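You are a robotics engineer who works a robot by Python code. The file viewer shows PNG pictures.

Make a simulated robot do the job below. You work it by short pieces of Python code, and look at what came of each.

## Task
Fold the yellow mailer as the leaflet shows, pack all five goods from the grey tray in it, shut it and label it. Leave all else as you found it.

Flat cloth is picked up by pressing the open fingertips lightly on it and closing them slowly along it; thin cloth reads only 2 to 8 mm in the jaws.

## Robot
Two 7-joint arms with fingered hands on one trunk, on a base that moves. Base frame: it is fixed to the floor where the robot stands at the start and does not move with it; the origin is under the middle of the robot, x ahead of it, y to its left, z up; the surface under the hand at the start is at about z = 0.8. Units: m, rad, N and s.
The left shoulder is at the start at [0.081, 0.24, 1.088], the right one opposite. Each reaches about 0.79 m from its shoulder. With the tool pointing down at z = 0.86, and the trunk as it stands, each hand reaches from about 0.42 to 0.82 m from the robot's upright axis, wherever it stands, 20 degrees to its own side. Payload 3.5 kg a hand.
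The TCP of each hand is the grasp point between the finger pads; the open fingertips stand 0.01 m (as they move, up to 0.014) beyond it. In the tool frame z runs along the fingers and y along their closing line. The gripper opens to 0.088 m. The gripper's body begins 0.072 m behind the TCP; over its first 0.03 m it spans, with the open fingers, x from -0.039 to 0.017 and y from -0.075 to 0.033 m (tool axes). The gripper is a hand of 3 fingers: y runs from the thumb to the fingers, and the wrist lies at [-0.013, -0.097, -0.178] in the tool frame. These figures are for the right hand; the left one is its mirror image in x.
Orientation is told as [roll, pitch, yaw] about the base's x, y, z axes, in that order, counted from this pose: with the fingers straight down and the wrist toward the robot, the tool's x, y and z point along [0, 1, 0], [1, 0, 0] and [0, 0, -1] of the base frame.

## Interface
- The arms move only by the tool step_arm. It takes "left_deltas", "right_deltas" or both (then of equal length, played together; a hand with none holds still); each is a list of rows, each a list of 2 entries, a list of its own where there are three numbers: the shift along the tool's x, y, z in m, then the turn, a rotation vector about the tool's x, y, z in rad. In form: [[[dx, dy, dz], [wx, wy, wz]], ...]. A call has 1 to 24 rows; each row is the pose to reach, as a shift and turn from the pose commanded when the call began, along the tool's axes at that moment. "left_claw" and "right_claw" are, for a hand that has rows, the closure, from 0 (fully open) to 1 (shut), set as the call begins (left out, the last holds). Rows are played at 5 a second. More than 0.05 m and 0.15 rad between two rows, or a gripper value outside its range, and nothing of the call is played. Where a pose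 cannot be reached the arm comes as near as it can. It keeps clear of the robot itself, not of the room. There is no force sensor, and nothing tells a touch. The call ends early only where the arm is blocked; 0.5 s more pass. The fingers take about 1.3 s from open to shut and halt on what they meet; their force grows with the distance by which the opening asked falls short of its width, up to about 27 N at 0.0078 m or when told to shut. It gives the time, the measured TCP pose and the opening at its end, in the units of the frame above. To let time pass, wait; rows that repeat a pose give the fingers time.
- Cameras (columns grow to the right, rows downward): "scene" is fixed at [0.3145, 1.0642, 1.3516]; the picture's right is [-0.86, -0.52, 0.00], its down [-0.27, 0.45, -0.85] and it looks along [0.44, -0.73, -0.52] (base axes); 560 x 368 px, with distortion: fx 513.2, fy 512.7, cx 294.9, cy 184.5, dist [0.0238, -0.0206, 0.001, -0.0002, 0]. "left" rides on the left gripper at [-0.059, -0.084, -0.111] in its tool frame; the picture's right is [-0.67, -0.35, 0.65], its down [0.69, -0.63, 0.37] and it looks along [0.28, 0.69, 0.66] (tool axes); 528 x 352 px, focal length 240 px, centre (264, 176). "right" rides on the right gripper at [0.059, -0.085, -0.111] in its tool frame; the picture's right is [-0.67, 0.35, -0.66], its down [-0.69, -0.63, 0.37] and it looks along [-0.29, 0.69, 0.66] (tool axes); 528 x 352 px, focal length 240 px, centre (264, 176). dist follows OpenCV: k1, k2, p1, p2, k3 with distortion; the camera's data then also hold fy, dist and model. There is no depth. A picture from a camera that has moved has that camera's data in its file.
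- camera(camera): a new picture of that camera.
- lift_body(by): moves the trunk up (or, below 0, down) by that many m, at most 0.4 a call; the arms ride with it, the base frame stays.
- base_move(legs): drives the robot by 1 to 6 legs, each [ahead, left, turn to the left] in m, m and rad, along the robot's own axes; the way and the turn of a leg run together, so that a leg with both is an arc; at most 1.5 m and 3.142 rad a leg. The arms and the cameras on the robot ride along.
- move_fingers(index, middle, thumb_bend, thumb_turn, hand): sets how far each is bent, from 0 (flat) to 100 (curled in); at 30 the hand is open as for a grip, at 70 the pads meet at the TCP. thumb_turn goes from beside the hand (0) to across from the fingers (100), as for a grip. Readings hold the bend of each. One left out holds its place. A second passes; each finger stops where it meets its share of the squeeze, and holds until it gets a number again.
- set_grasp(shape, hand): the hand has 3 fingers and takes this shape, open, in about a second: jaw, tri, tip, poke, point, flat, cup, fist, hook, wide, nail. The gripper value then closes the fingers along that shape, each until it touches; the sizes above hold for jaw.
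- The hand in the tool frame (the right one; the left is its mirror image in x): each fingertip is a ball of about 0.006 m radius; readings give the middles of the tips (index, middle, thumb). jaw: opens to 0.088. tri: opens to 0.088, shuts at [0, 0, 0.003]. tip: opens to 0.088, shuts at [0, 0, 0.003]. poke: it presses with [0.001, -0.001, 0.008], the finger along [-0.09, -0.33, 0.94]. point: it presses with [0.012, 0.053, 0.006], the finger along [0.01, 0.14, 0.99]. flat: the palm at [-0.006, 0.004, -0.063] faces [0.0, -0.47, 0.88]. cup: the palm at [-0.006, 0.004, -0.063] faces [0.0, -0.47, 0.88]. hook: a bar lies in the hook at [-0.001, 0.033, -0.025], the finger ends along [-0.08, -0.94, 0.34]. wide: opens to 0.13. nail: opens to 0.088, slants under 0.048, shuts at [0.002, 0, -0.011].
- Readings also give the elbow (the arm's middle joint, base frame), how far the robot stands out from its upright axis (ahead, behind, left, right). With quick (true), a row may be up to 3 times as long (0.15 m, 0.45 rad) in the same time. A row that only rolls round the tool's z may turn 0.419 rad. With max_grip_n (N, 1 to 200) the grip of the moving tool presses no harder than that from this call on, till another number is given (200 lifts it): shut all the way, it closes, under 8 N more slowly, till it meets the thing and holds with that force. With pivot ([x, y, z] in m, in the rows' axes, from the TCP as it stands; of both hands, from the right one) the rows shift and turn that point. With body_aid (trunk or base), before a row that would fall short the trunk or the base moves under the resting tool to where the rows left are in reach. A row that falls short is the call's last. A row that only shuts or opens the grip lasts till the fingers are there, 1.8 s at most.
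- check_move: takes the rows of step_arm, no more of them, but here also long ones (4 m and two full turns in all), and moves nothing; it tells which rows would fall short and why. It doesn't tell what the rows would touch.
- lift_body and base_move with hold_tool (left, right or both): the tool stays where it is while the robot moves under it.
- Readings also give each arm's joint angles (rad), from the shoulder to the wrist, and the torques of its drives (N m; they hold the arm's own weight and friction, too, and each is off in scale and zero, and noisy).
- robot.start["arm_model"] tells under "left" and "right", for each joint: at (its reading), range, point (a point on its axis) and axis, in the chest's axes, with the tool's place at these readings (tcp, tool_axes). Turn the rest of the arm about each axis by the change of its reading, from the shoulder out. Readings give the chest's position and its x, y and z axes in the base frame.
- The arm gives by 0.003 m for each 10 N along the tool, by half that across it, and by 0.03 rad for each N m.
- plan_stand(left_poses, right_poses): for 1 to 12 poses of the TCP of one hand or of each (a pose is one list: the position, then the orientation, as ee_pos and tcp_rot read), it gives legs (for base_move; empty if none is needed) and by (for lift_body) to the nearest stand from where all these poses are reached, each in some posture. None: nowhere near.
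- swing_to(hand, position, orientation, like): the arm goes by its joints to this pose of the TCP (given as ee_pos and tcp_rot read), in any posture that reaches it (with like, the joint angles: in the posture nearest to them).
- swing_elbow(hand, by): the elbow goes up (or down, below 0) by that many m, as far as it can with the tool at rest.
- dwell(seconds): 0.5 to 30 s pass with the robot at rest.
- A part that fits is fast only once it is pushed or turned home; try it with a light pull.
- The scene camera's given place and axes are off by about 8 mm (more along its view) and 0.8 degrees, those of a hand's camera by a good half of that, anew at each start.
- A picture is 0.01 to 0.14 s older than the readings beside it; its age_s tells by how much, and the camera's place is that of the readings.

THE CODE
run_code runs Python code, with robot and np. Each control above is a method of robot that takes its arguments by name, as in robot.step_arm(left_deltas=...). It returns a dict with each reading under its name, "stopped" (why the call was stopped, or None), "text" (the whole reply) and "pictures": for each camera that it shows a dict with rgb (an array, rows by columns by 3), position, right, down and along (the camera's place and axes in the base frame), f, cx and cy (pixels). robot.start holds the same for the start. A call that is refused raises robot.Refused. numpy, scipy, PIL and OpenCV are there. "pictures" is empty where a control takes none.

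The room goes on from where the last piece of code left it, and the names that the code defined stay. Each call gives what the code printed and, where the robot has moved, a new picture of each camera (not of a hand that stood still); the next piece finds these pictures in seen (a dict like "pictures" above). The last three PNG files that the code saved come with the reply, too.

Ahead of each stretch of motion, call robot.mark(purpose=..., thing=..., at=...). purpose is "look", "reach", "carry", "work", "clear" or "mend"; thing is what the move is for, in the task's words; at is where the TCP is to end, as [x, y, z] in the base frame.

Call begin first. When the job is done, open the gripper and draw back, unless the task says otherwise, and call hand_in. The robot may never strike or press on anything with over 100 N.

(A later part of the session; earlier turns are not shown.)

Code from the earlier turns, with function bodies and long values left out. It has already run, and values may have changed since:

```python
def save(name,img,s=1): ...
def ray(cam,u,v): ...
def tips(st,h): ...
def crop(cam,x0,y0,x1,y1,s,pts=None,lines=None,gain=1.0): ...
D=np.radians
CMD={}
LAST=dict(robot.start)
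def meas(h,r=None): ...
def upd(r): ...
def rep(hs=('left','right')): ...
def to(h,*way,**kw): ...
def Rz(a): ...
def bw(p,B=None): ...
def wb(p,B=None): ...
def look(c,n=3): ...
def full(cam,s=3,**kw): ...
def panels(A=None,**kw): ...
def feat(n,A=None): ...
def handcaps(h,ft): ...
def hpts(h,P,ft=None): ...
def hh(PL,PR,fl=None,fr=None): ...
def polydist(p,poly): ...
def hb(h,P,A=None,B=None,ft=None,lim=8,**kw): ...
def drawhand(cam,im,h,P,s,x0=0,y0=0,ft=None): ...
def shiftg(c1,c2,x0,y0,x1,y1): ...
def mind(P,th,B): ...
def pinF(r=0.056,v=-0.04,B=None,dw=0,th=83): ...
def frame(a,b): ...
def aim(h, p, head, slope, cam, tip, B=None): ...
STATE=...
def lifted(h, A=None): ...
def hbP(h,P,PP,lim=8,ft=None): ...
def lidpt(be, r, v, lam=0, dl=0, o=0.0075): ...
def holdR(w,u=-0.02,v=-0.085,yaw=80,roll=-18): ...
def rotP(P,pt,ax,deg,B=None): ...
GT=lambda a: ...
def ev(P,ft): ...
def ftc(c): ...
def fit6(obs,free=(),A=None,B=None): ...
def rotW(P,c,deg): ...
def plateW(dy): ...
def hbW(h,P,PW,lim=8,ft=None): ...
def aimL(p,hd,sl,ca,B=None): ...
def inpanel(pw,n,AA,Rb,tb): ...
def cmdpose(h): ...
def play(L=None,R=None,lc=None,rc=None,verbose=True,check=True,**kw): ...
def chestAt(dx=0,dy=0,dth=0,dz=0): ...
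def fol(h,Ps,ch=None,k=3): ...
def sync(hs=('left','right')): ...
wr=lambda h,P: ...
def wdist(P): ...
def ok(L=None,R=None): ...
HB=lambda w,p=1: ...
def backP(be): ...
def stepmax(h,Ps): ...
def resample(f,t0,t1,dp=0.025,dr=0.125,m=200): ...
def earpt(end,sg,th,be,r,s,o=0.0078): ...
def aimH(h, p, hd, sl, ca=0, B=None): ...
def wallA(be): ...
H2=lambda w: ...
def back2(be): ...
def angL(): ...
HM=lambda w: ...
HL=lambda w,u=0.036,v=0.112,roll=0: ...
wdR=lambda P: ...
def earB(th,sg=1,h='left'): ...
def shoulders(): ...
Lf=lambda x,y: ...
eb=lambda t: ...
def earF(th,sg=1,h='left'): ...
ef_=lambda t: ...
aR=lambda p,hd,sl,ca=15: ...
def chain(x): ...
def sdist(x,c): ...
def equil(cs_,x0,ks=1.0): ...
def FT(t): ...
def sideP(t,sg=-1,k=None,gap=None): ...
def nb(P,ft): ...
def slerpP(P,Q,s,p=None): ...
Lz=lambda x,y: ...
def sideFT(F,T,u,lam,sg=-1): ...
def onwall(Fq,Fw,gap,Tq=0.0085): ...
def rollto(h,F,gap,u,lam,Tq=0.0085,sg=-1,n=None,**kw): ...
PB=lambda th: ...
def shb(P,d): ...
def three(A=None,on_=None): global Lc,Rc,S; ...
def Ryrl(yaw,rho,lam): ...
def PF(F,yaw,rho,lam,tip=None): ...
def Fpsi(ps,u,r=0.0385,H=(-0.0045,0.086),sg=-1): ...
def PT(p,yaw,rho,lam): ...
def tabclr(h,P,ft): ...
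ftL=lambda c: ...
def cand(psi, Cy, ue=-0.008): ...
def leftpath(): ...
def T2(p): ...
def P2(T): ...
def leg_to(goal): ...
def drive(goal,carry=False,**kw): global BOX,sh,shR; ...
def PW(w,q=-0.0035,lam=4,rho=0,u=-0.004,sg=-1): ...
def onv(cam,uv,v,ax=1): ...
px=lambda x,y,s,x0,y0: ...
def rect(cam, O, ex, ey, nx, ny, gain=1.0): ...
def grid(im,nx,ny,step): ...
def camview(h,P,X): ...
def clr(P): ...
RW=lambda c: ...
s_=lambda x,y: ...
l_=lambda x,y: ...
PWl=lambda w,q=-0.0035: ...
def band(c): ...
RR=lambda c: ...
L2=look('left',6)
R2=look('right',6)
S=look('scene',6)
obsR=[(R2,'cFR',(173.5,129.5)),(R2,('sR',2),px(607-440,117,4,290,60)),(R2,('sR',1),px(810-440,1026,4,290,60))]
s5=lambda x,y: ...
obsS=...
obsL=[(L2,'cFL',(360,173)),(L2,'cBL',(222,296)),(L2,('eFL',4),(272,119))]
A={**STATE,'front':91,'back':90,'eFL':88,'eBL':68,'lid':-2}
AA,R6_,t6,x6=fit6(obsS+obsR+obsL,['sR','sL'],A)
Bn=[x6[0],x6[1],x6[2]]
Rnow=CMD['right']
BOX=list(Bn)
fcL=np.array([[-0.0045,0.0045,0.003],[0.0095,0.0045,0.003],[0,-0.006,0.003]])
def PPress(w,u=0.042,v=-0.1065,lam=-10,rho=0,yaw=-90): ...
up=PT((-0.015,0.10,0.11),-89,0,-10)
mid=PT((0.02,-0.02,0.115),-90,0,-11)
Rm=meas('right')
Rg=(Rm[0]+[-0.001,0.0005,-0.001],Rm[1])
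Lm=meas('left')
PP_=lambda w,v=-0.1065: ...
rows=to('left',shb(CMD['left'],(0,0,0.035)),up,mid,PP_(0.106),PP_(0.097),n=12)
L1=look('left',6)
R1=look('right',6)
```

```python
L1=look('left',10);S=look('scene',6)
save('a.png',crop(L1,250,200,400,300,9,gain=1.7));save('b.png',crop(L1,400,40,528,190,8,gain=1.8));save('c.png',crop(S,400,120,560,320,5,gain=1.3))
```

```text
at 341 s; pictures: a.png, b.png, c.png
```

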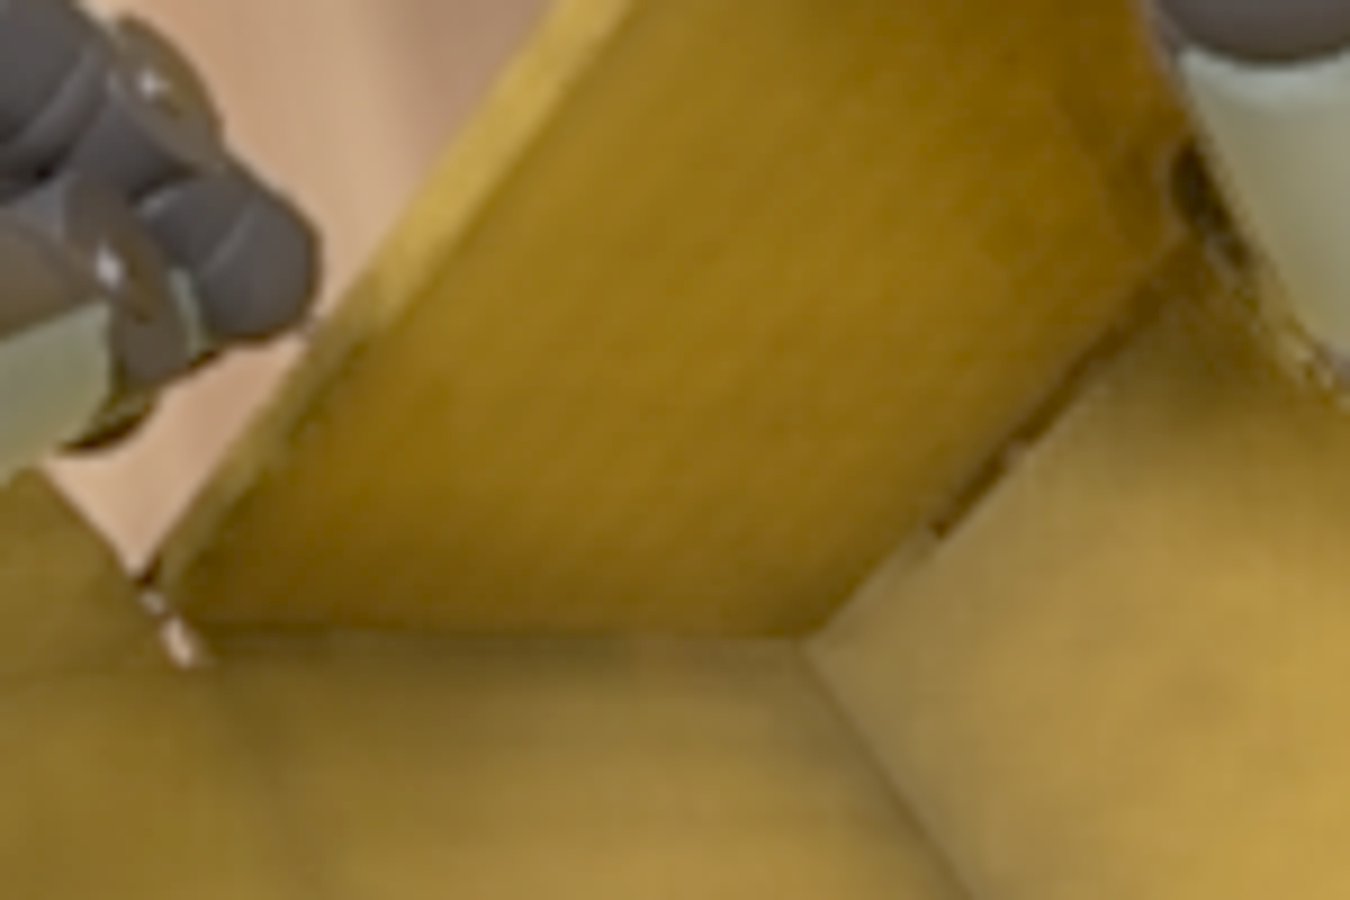

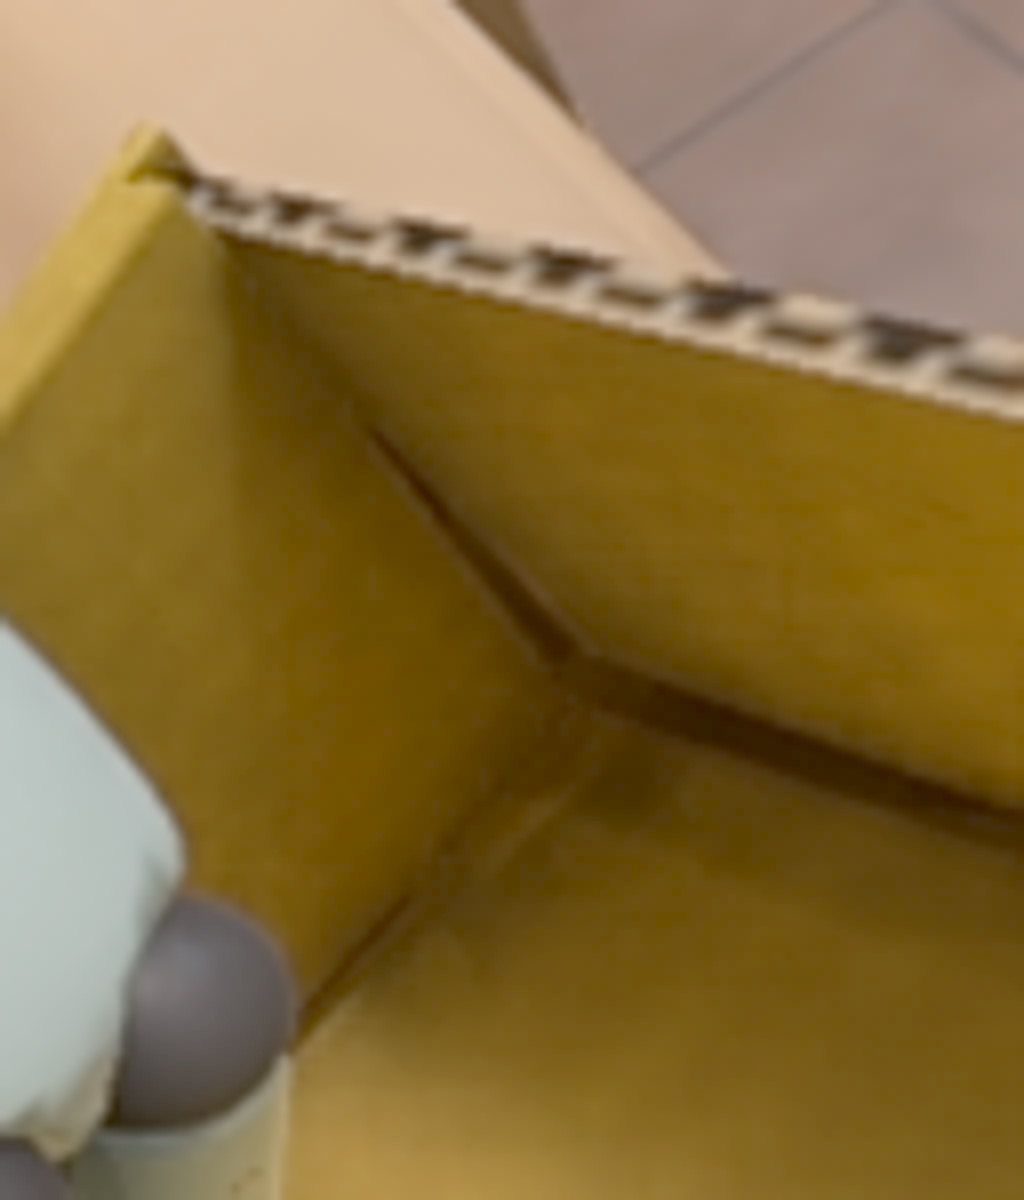

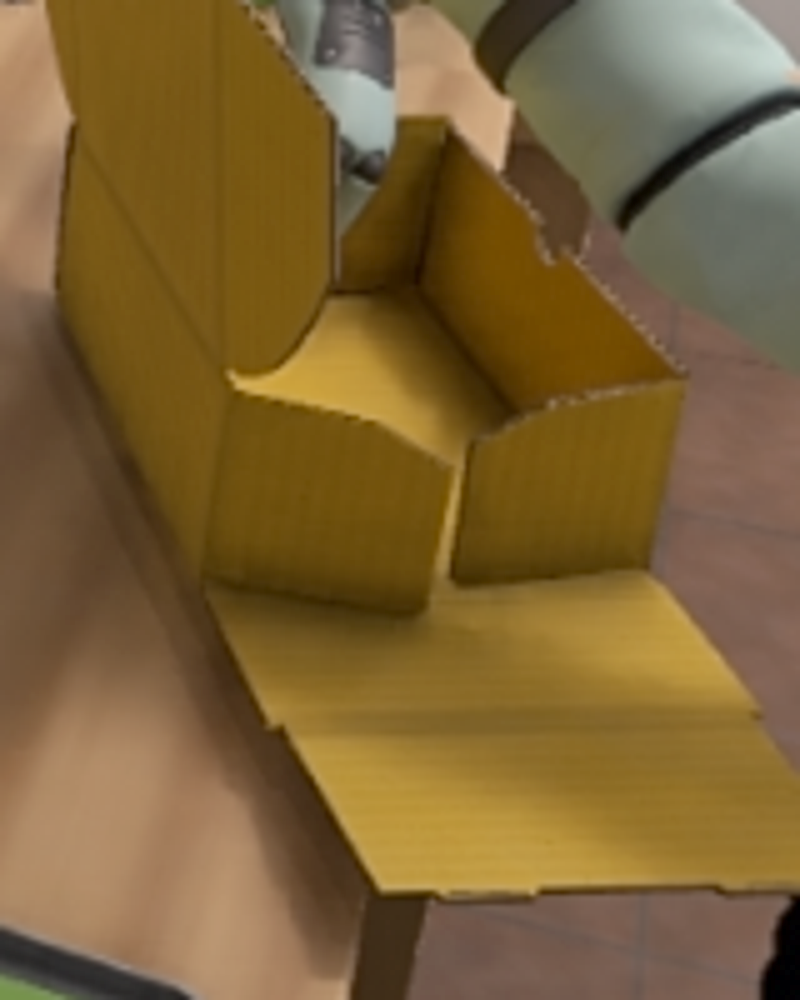

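```python
s5=lambda x,y:px(x,y,5,400,120)
obsS=[(S,('iL',1),s5(373,890)),(S,('sL',1),s5(268,726)),(S,('sL',2),s5(762,714)),(S,'cFL',s5(650,572)),(S,'cBL',s5(204,584)),(S,'cBR',s5(58,298)),(S,('front',3),s5(688,377))]
obsR=[(R1,'cFR',(171,128)),(R1,('sR',2),px(185,140,4,280,60)),(R1,('sR',1),px(408,957,4,280,60))]
obsL=[(L1,'B2R',px(935,535,9,250,200)),(L1,'F2R',px(410,900,8,400,40)),(L1,('sR',2),px(148,125,8,400,40))]
AA,R6_,t6,x6=fit6(obsS+obsR+obsL,['sR','sL'],A)
w6=lambda p:(np.asarray(p)-t6)@R6_
print('R tips',np.round(w6(tips(LAST,'right')),4));print('L tips',np.round(w6(tips(LAST,'left')),4))
def on6(cam,uv,val,ax):
    o=w6(cam['position']);d=np.array(ray(cam,*uv))@R6_;return o+d*(val-o[ax])/d[ax]
for uv in ((380,335),(500,190),(190,600)): print('ridge',np.round(on6(L1,px(*uv,9,250,200),0.0835,2),4))
for uv in ((320,320),(450,145),(150,570)): print('outer',np.round(on6(L1,px(*uv,9,250,200),0.0815,2),4))
print('index by cam',np.round(on6(L1,px(255,275,9,250,200),w6(tips(LAST,'left'))[0,2],2),4), w6(L1['position']))
```

```text
xy [0.463  0.2006] yaw 32.3 dz 0.0087 rx,ry [ 3.6 -0.1] {'sR': np.float64(89.6), 'sL': np.float64(-0.5)} res [ 0.6  0.7 -0.5 -1.  -1.5 -0.8 -0.8  0.  -1.5 -0.3 -1.7 -1.1 -1.2  0.4  0.7  2.   0.1  4.5  2.2 -2.7  0.2 -0.2  5.1 -5.5  2.2 -1.6]
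R tips [[-0.009  -0.1014  0.0089]
 [ 0.0063 -0.099   0.0145]
 [-0.0074 -0.1192  0.0146]]
L tips [[ 0.0372 -0.108   0.0946]
 [ 0.0521 -0.1109  0.0992]
 [ 0.0442 -0.1106  0.0991]]
ridge [ 0.0419 -0.1059  0.0835]
ridge [ 0.0272 -0.105   0.0835]
ridge [ 0.0692 -0.1054  0.0835]
outer [ 0.0474 -0.1129  0.0815]
outer [ 0.0296 -0.1127  0.0815]
outer [ 0.0738 -0.1119  0.0815]
index by cam [ 0.0405 -0.1083  0.0946] [-0.0335 -0.0171  0.1902]
at 341 s; pictures: none, as the robot has not moved
```

```python
L0_=CMD['left'];dn=lambda d:(L0_[0]+[0,0,-d],L0_[1])
res=[R1];ls=[L1]
for d in ((0.005,0.010),(0.013,0.016)):
    play(L=[dn(x) for x in d]);rep(['right']);print(np.round(w6(tips(LAST,'left')),4),[k for k in LAST if 'hear' in k or 'sound' in k])
    res.append(look('right',6));ls.append(look('left',8));print(band(res[-1]))
save('c.png',np.hstack([crop(c,305,65,375,145,6,gain=1.2) for c in res]));save('a.png',np.vstack([crop(c,250,205,400,290,6,gain=1.7) for c in ls]))
```

```text
left p [0.5586 0.1231 0.8922] err mm [ 2.7 -2.4  1.3] rot [0.001 0.002 0.004] gap 0.0 bend [72.0, 72.0, 74.0, 100.0] tq [11.88, 2.15, 3.95, 1.82, 0.01, -0.03, 0.08]
  right p [0.5175 0.1019 0.8177] err mm [ 2.1 -1.3  2.3] rot [-0.005  0.002 -0.008] gap 0.0037 bend [64.0, 62.0, 66.0, 100.0] tq [5.32, 2.44, 2.07, 3.1, 0.29, -0.06, -0.14]
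[[ 0.0353 -0.1096  0.087 ]
 [ 0.0502 -0.1125  0.0916]
 [ 0.0414 -0.1136  0.0918]] []
(np.float64(333.25), np.float64(352.5), np.float64(19.25))
  left p [0.5581 0.1229 0.8899] err mm [ 2.2 -2.6  5. ] rot [ 0.    -0.001  0.003] gap 0.0 bend [71.0, 71.0, 70.0, 100.0] tq [6.33, 2.72, 0.35, -0.39, -0.02, -1.31, 0.15]
  right p [0.517  0.1008 0.8171] err mm [ 1.6 -2.4  1.7] rot [-0.005 -0.001 -0.008] gap 0.0037 bend [64.0, 62.0, 66.0, 100.0] tq [5.46, 2.43, 2.1, 3.01, 0.21, -0.09, -0.15]
[[ 0.0348 -0.1096  0.0847]
 [ 0.0491 -0.1138  0.0878]
 [ 0.0412 -0.1115  0.088 ]] []
(np.float64(333.75), np.float64(352.5), np.float64(18.75))
at 343 s; pictures: scene, left, c.png, a.png
```

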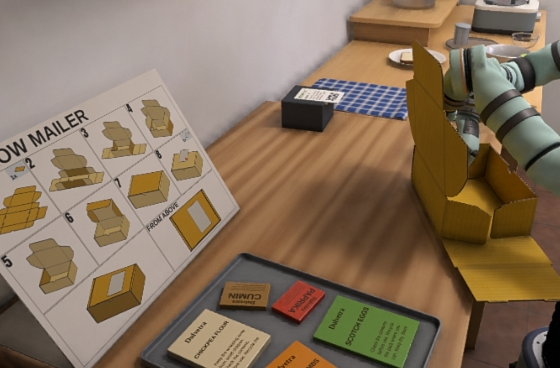

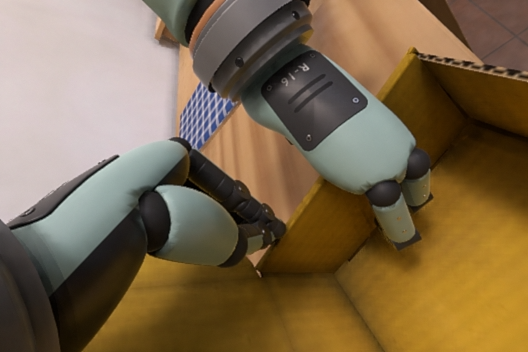

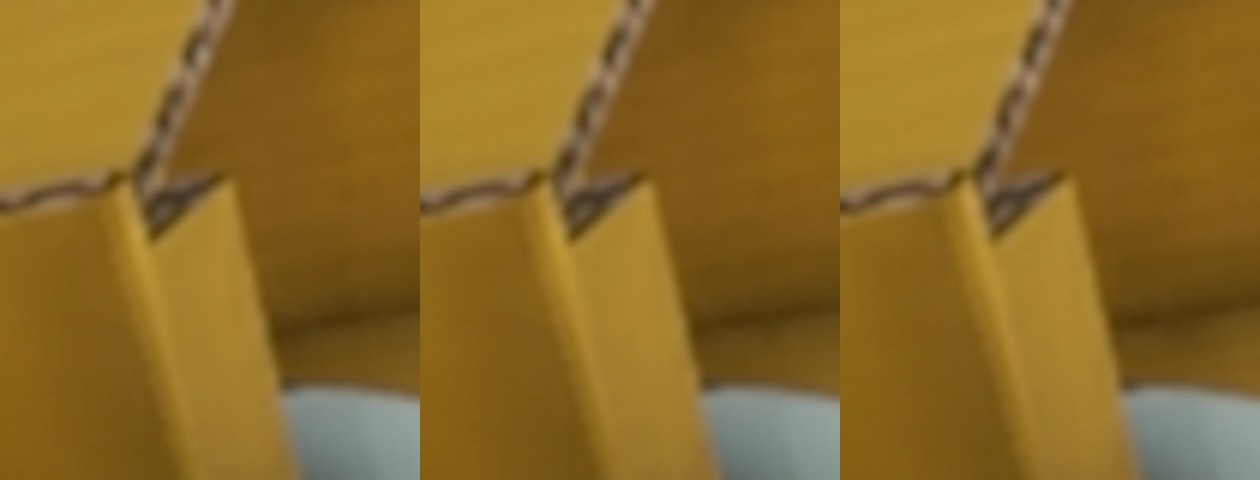

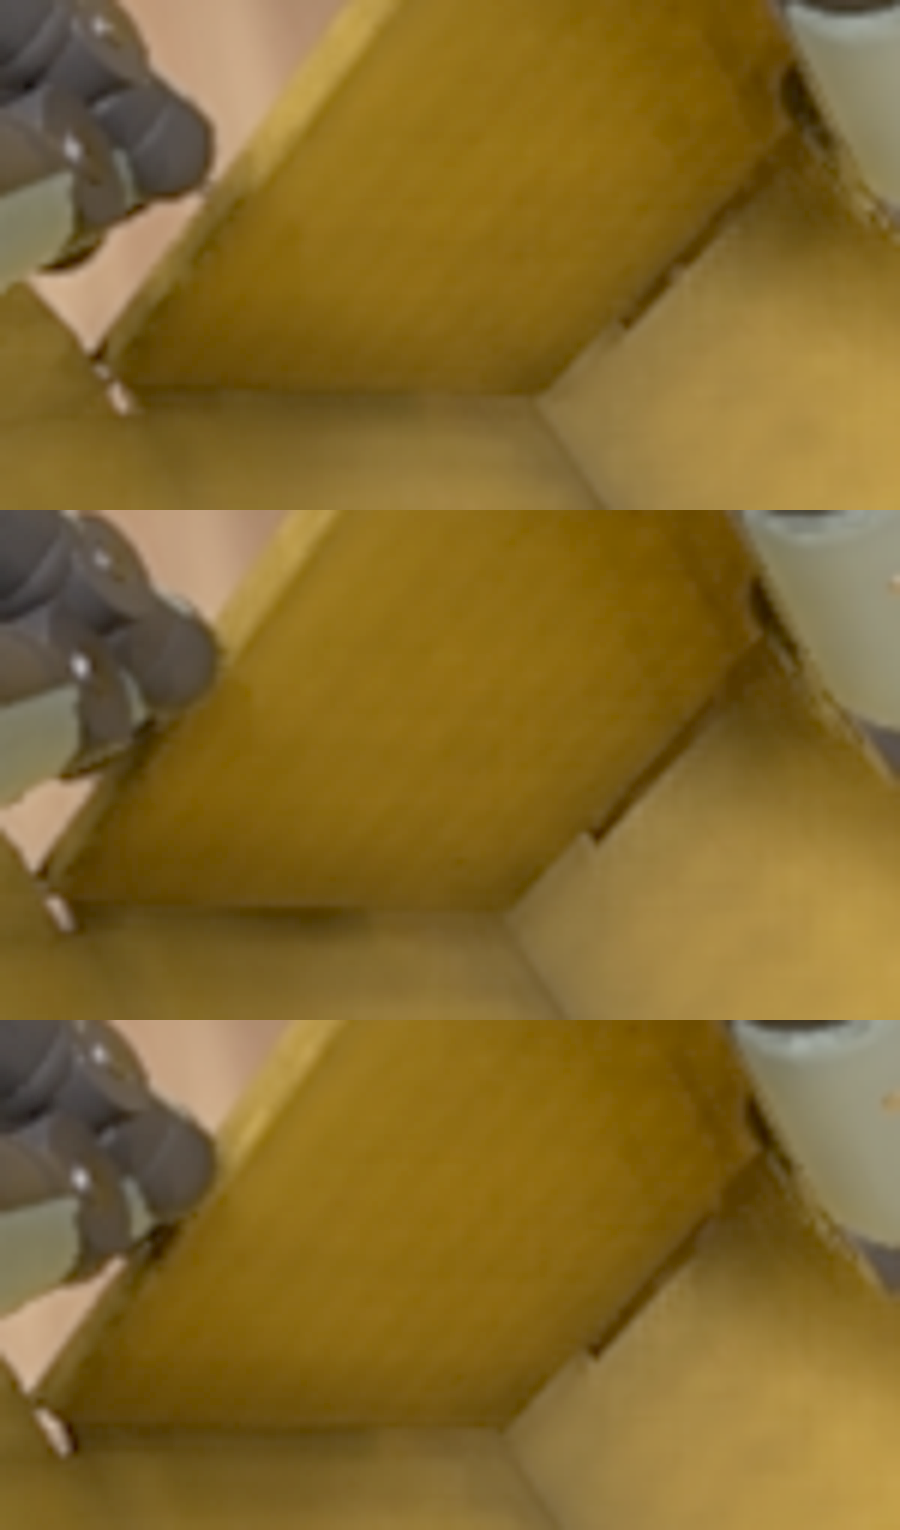

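```python
vh=Rz(D(32.3))@np.array([0,1,0])
dn=lambda d,s=0:(L0_[0]+[0,0,-d]+vh*s,L0_[1])
res=[res[-1]];ls=[ls[-1]]
for d in (((0.018,0.001),(0.020,0.002)),((0.022,0.002),(0.024,0.002))):
    play(L=[dn(*x) for x in d]);rep(['right']);print(np.round(w6(tips(LAST,'left')),4),[k for k in LAST if 'hear' in k or 'sound' in k])
    res.append(look('right',6));ls.append(look('left',8));print(band(res[-1]))
save('c.png',np.hstack([crop(c,305,65,375,145,6,gain=1.2) for c in res]));save('a.png',np.vstack([crop(c,250,205,400,290,6,gain=1.7) for c in ls]))
```

```text
left p [0.5582 0.1235 0.8903] err mm [ 3.4 -3.7  9.4] rot [-0.002 -0.004  0.003] gap 0.0 bend [71.0, 71.0, 70.0, 100.0] tq [1.73, 4.47, -1.99, -2.38, -0.29, -2.37, 0.07]
  right p [0.5166 0.1009 0.8172] err mm [ 1.2 -2.3  1.8] rot [-0.011 -0.002 -0.011] gap 0.004 bend [64.0, 62.0, 66.0, 100.0] tq [5.32, 2.95, 2.22, 2.84, 0.16, -0.17, -0.19]
[[ 0.0352 -0.1092  0.0851]
 [ 0.0495 -0.1133  0.0882]
 [ 0.0416 -0.111   0.0883]] []
(np.float64(336.25), np.float64(352.5), np.float64(16.25))
  left p [0.5567 0.123  0.8892] err mm [ 1.9 -4.2 12.3] rot [-0.003 -0.001  0.002] gap 0.0 bend [72.0, 71.0, 70.0, 100.0] tq [1.91, 5.97, -1.64, -2.79, -1.27, -2.57, -0.02]
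  right p [0.5166 0.1012 0.8175] err mm [ 1.2 -2.   2.1] rot [-0.013 -0.003 -0.011] gap 0.004 bend [64.0, 62.0, 66.0, 100.0] tq [4.9, 3.82, 2.91, 2.59, 0.1, -0.12, -0.23]
[[ 0.0344 -0.1074  0.0855]
 [ 0.0479 -0.113   0.087 ]
 [ 0.0414 -0.11    0.0873]] []
(np.float64(335.5), np.float64(351.5), np.float64(16.0))
at 344 s; pictures: scene, c.png, a.png
```

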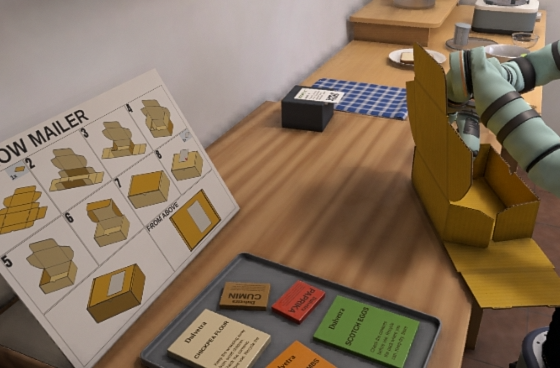

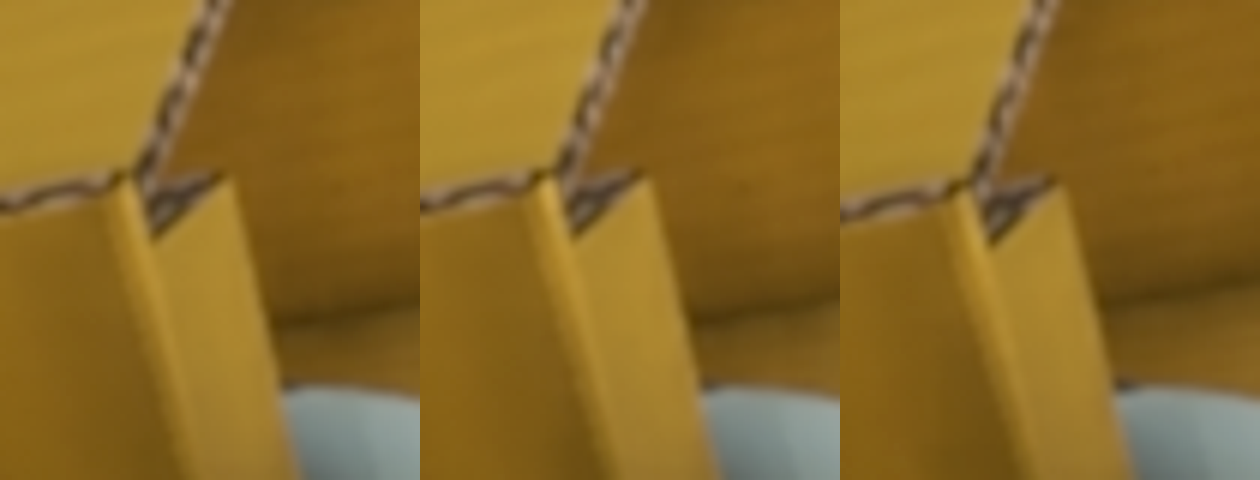

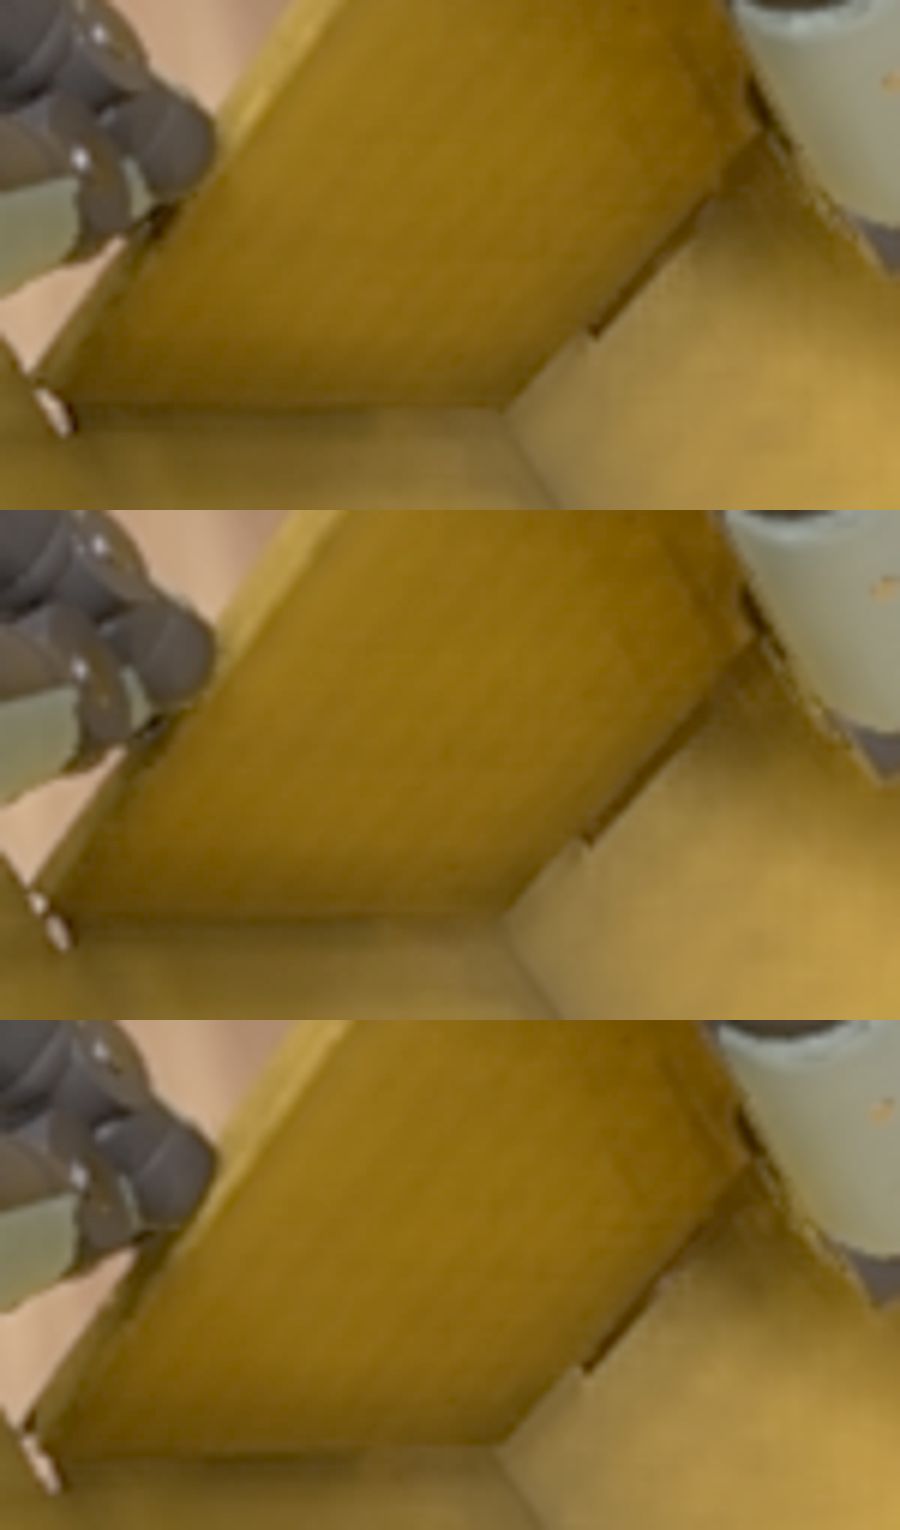

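```python
res=[res[-1]];ls=[ls[-1]]
for a,b in ((63,61),(61,60)):
    upd(robot.move_fingers(index=a,middle=b,hand='right'));rep();print(np.round(w6(tips(LAST,'right')),4),[k for k in LAST if 'hear' in k or 'sound' in k])
    res.append(look('right',6));ls.append(look('left',8));print(band(res[-1]))
save('c.png',np.hstack([crop(c,305,65,375,145,6,gain=1.2) for c in res]));save('a.png',np.vstack([crop(c,250,205,400,290,6,gain=1.7) for c in ls]))
```

```text
left p [0.5564 0.1239 0.8872] err mm [ 1.6 -3.3 10.3] rot [0.001 0.001 0.004] gap 0.0 bend [74.0, 71.0, 72.0, 100.0] tq [3.23, 6.11, -0.42, -2.36, -1.29, -2.25, -0.09]
  right p [0.5165 0.1008 0.8178] err mm [ 1.1 -2.4  2.4] rot [-0.011 -0.005 -0.01 ] gap 0.0045 bend [63.0, 60.0, 66.0, 100.0] tq [5.13, 3.57, 3.07, 2.62, 0.02, -0.03, -0.22]
[[-0.0101 -0.1     0.0096]
 [ 0.0054 -0.0982  0.0137]
 [-0.0086 -0.1177  0.0167]] []
(np.float64(334.5), np.float64(350.5), np.float64(16.0))
  left p [0.5551 0.1221 0.8864] err mm [ 0.3 -5.1  9.5] rot [0.001 0.002 0.004] gap 0.0 bend [74.0, 71.0, 74.0, 100.0] tq [4.27, 6.94, 0.47, -2.55, -1.63, -2.44, -0.15]
  right p [0.5167 0.1013 0.8175] err mm [ 1.3 -1.9  2.1] rot [-0.013 -0.004 -0.012] gap 0.0051 bend [61.0, 59.0, 65.0, 100.0] tq [4.97, 3.23, 2.54, 2.74, 0.05, -0.11, -0.19]
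[[-0.0094 -0.0997  0.0075]
 [ 0.0033 -0.0952  0.0148]
 [-0.0078 -0.1163  0.0169]] []
(np.float64(334.0), np.float64(350.25), np.float64(16.25))
at 351 s; pictures: scene, c.png, a.png
```

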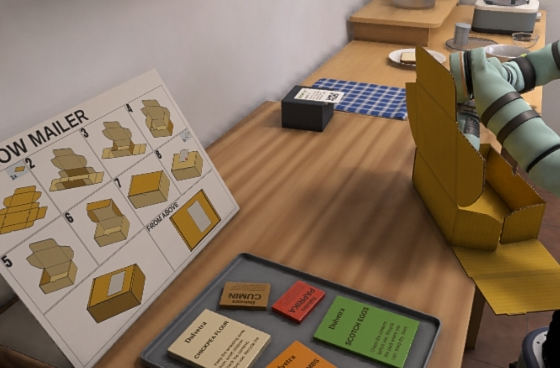

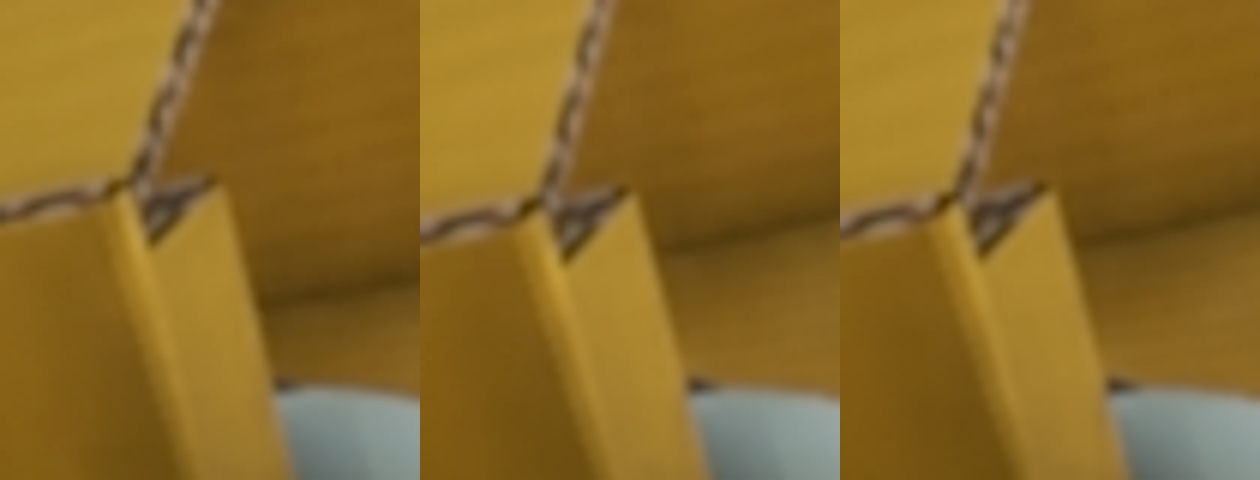

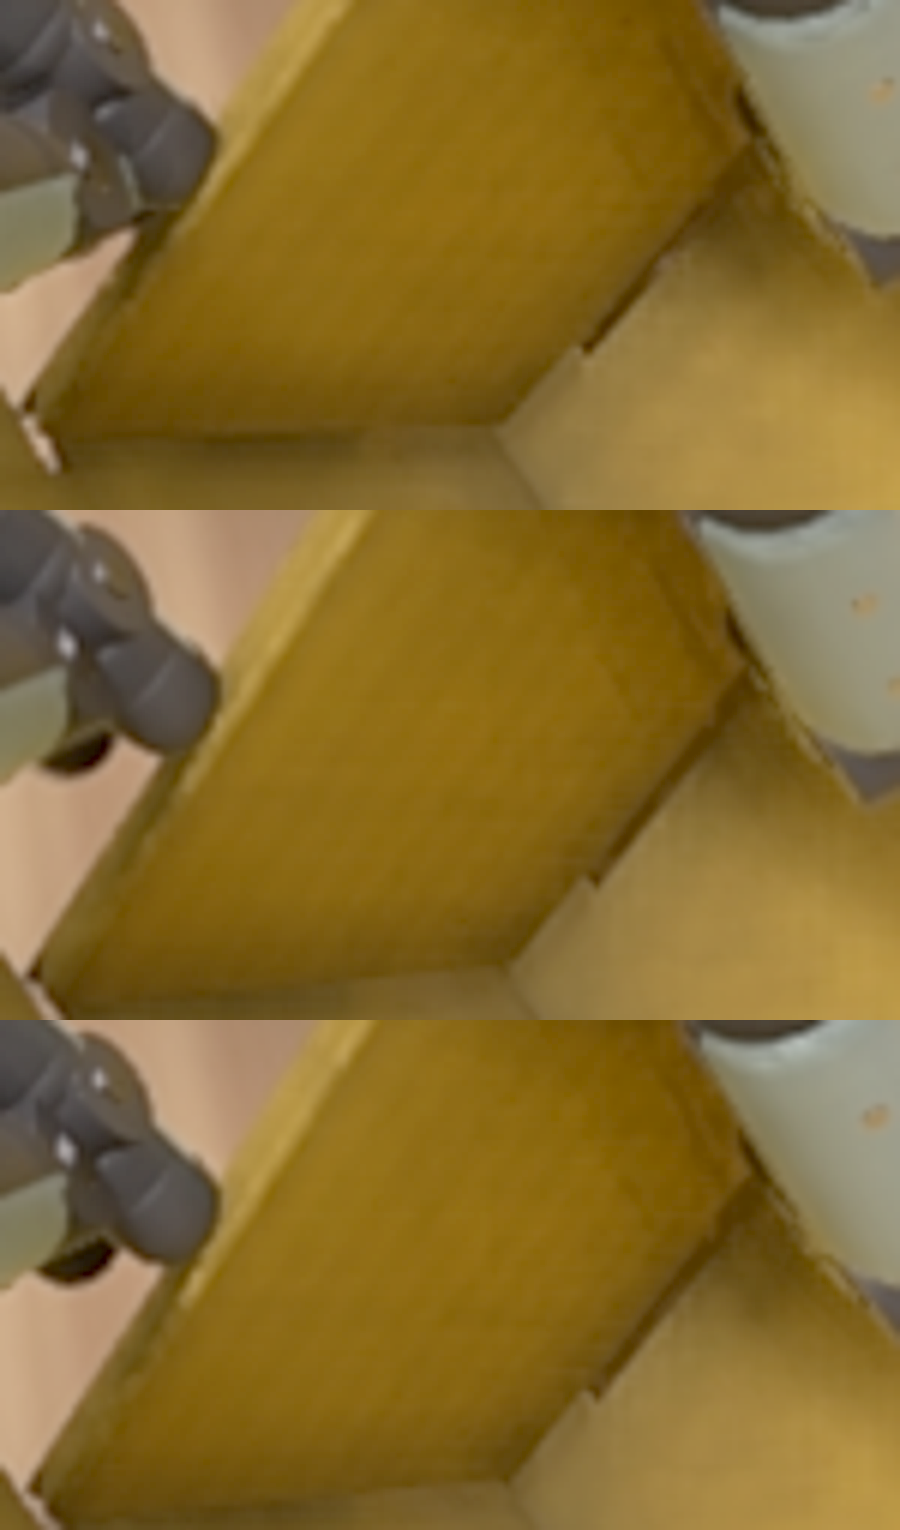

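```python
Lm=meas('left');play(L=[(np.r_[Lm[0][:2]-[0.002,-0.001],CMD['left'][0][2]+0.002],CMD['left'][1])])
res=[res[-1]];ls=[ls[-1]]
upd(robot.move_fingers(index=54,middle=54,hand='right'));rep();print(np.round(w6(tips(LAST,'right')),4),[k for k in LAST if 'hear' in k or 'sound' in k])
res.append(look('right',6));ls.append(look('left',8));print(band(res[-1]))
save('c.png',np.hstack([crop(c,305,65,375,145,6,gain=1.2) for c in res]));save('a.png',np.vstack([crop(c,240,205,420,300,6,gain=1.7) for c in ls]));save('b.png',full(ls[-1],2.4,gain=1.4))
```

```text
left p [0.5556 0.1212 0.8865] err mm [ 2.5 -1.9  7.6] rot [0.005 0.003 0.004] gap 0.0 bend [75.0, 71.0, 74.0, 100.0] tq [5.74, 2.76, 0.19, 0.7, 0.49, -1.08, 0.25]
  left p [0.5556 0.121  0.8865] err mm [ 2.5 -2.1  7.6] rot [0.005 0.003 0.004] gap 0.0 bend [75.0, 71.0, 74.0, 100.0] tq [6.06, 2.47, 0.33, 0.39, 0.54, -1.17, 0.29]
  right p [0.5172 0.1015 0.8173] err mm [ 1.8 -1.7  1.9] rot [-0.009 -0.007 -0.01 ] gap 0.0109 bend [57.0, 55.0, 79.0, 100.0] tq [5.09, 2.69, 2.52, 2.38, 0.04, 0.0, -0.2]
[[-0.0091 -0.0912  0.0093]
 [ 0.0049 -0.0919  0.0146]
 [-0.0089 -0.1154  0.0167]] []
(np.float64(331.5), np.float64(351.0), np.float64(19.5))
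at 358 s; pictures: scene, right, c.png, a.png, b.png
```

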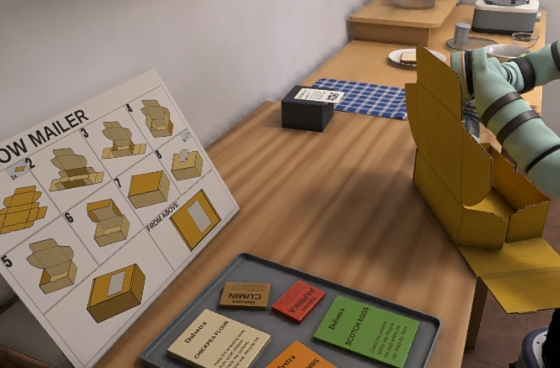

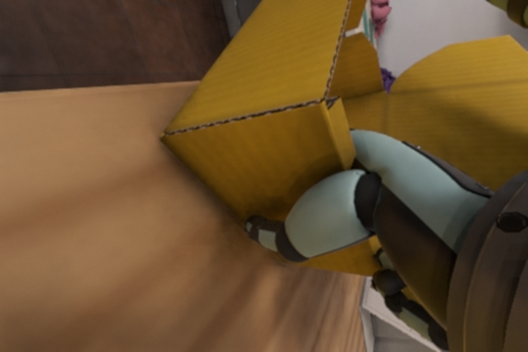

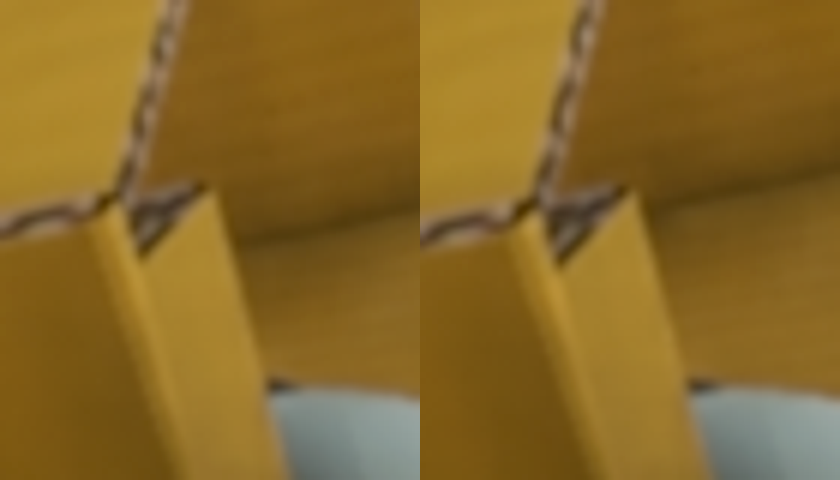

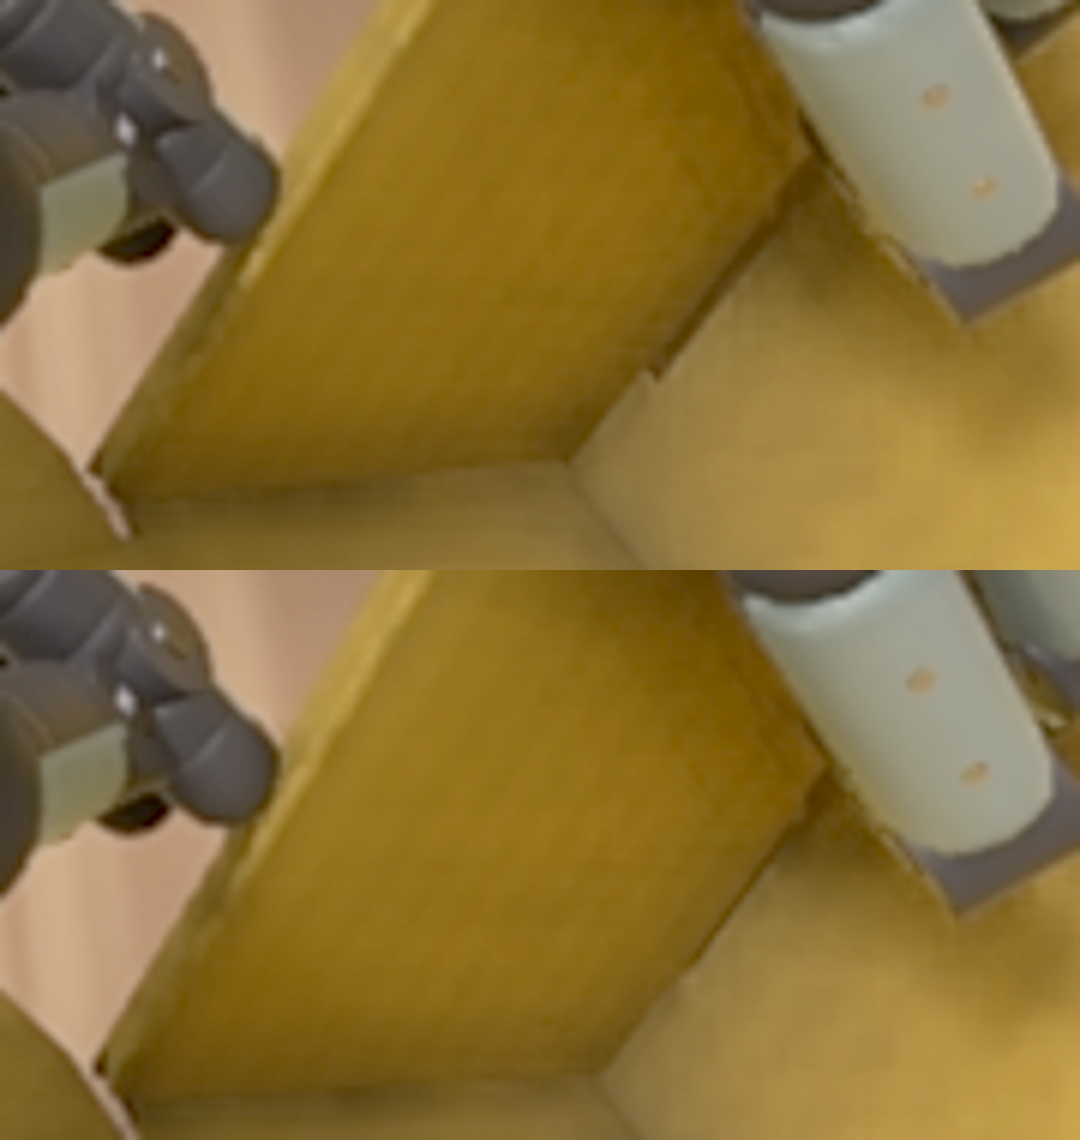

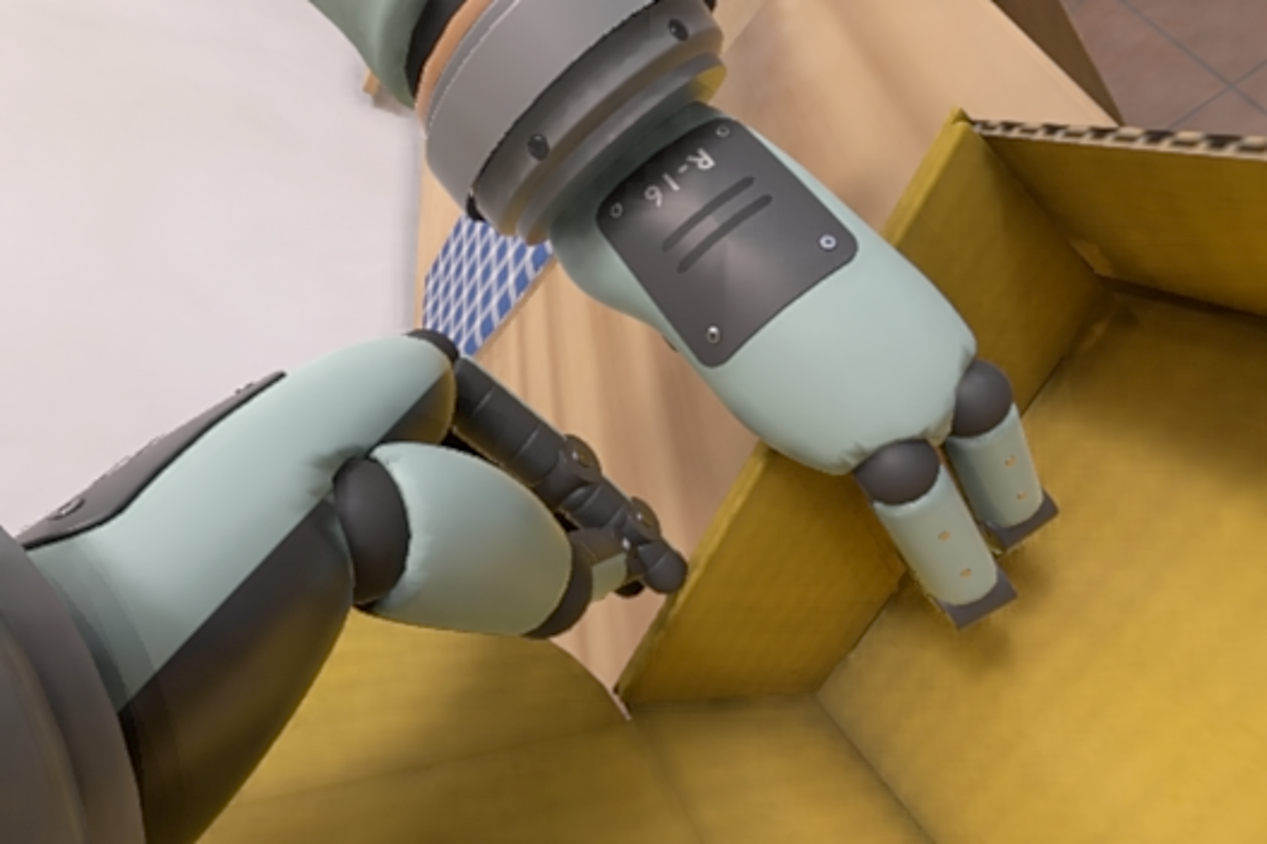

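```python
Lm=meas('left');Lup=(Lm[0]+np.array([-0.025,-0.002,0.035]),Lm[1])
robot.mark(purpose='mend',thing='yellow mailer',at=[float(x) for x in meas('right')[0]+[0.012,0,0]])
play(L=[(Lm[0]+[0,0,0.002],Lm[1]),(Lm[0]+[-0.005,0,0.018],Lm[1]),Lup],R=[CMD['right']]*3,rc=1.0,max_grip_n=14)
Rm=CMD['right'];c=Rm[0]
rows=[(lambda P,s:(P[0]+np.array([0.010,0,0.0015])*s,P[1]))(rotW(Rm,c,-13*s),s) for s in (0.2,0.4,0.6,0.8,1.0)]
print([hh(Lup,P)[0] for P in rows])
play(R=rows)
S=look('scene',6);L1=look('left',6);R1=look('right',6)
save('c.png',crop(S,380,120,560,330,5,gain=1.3));save('b.png',full(L1,2.4,gain=1.4));save('a.png',full(R1,2.4,gain=1.2))
```

```text
left p [0.5328 0.1181 0.9228] err mm [ 2.2 -0.9  1.3] rot [ 0.001 -0.004  0.001] gap 0.0 bend [74.0, 71.0, 72.0, 100.0] tq [14.01, 2.73, 5.21, 1.97, 0.14, 0.2, 0.13]
  right p [0.5178 0.1011 0.8186] err mm [ 2.4 -2.1  3.2] rot [-0.004  0.    -0.005] gap 0.017 bend [67.0, 62.0, 65.0, 100.0] tq [6.06, 2.74, 2.68, 3.11, -0.09, -0.11, -0.17]
[20, 19, 18, 16, 15]
  right p [0.5282 0.101  0.8175] err mm [ 2.8 -2.2  0.6] rot [ 0.008  0.007 -0.   ] gap 0.0155 bend [67.0, 62.0, 65.0, 100.0] tq [6.14, 2.38, 3.33, 3.82, -0.2, 0.03, -0.14]
at 361 s; pictures: scene, right, left, c.png, b.png, a.png
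```

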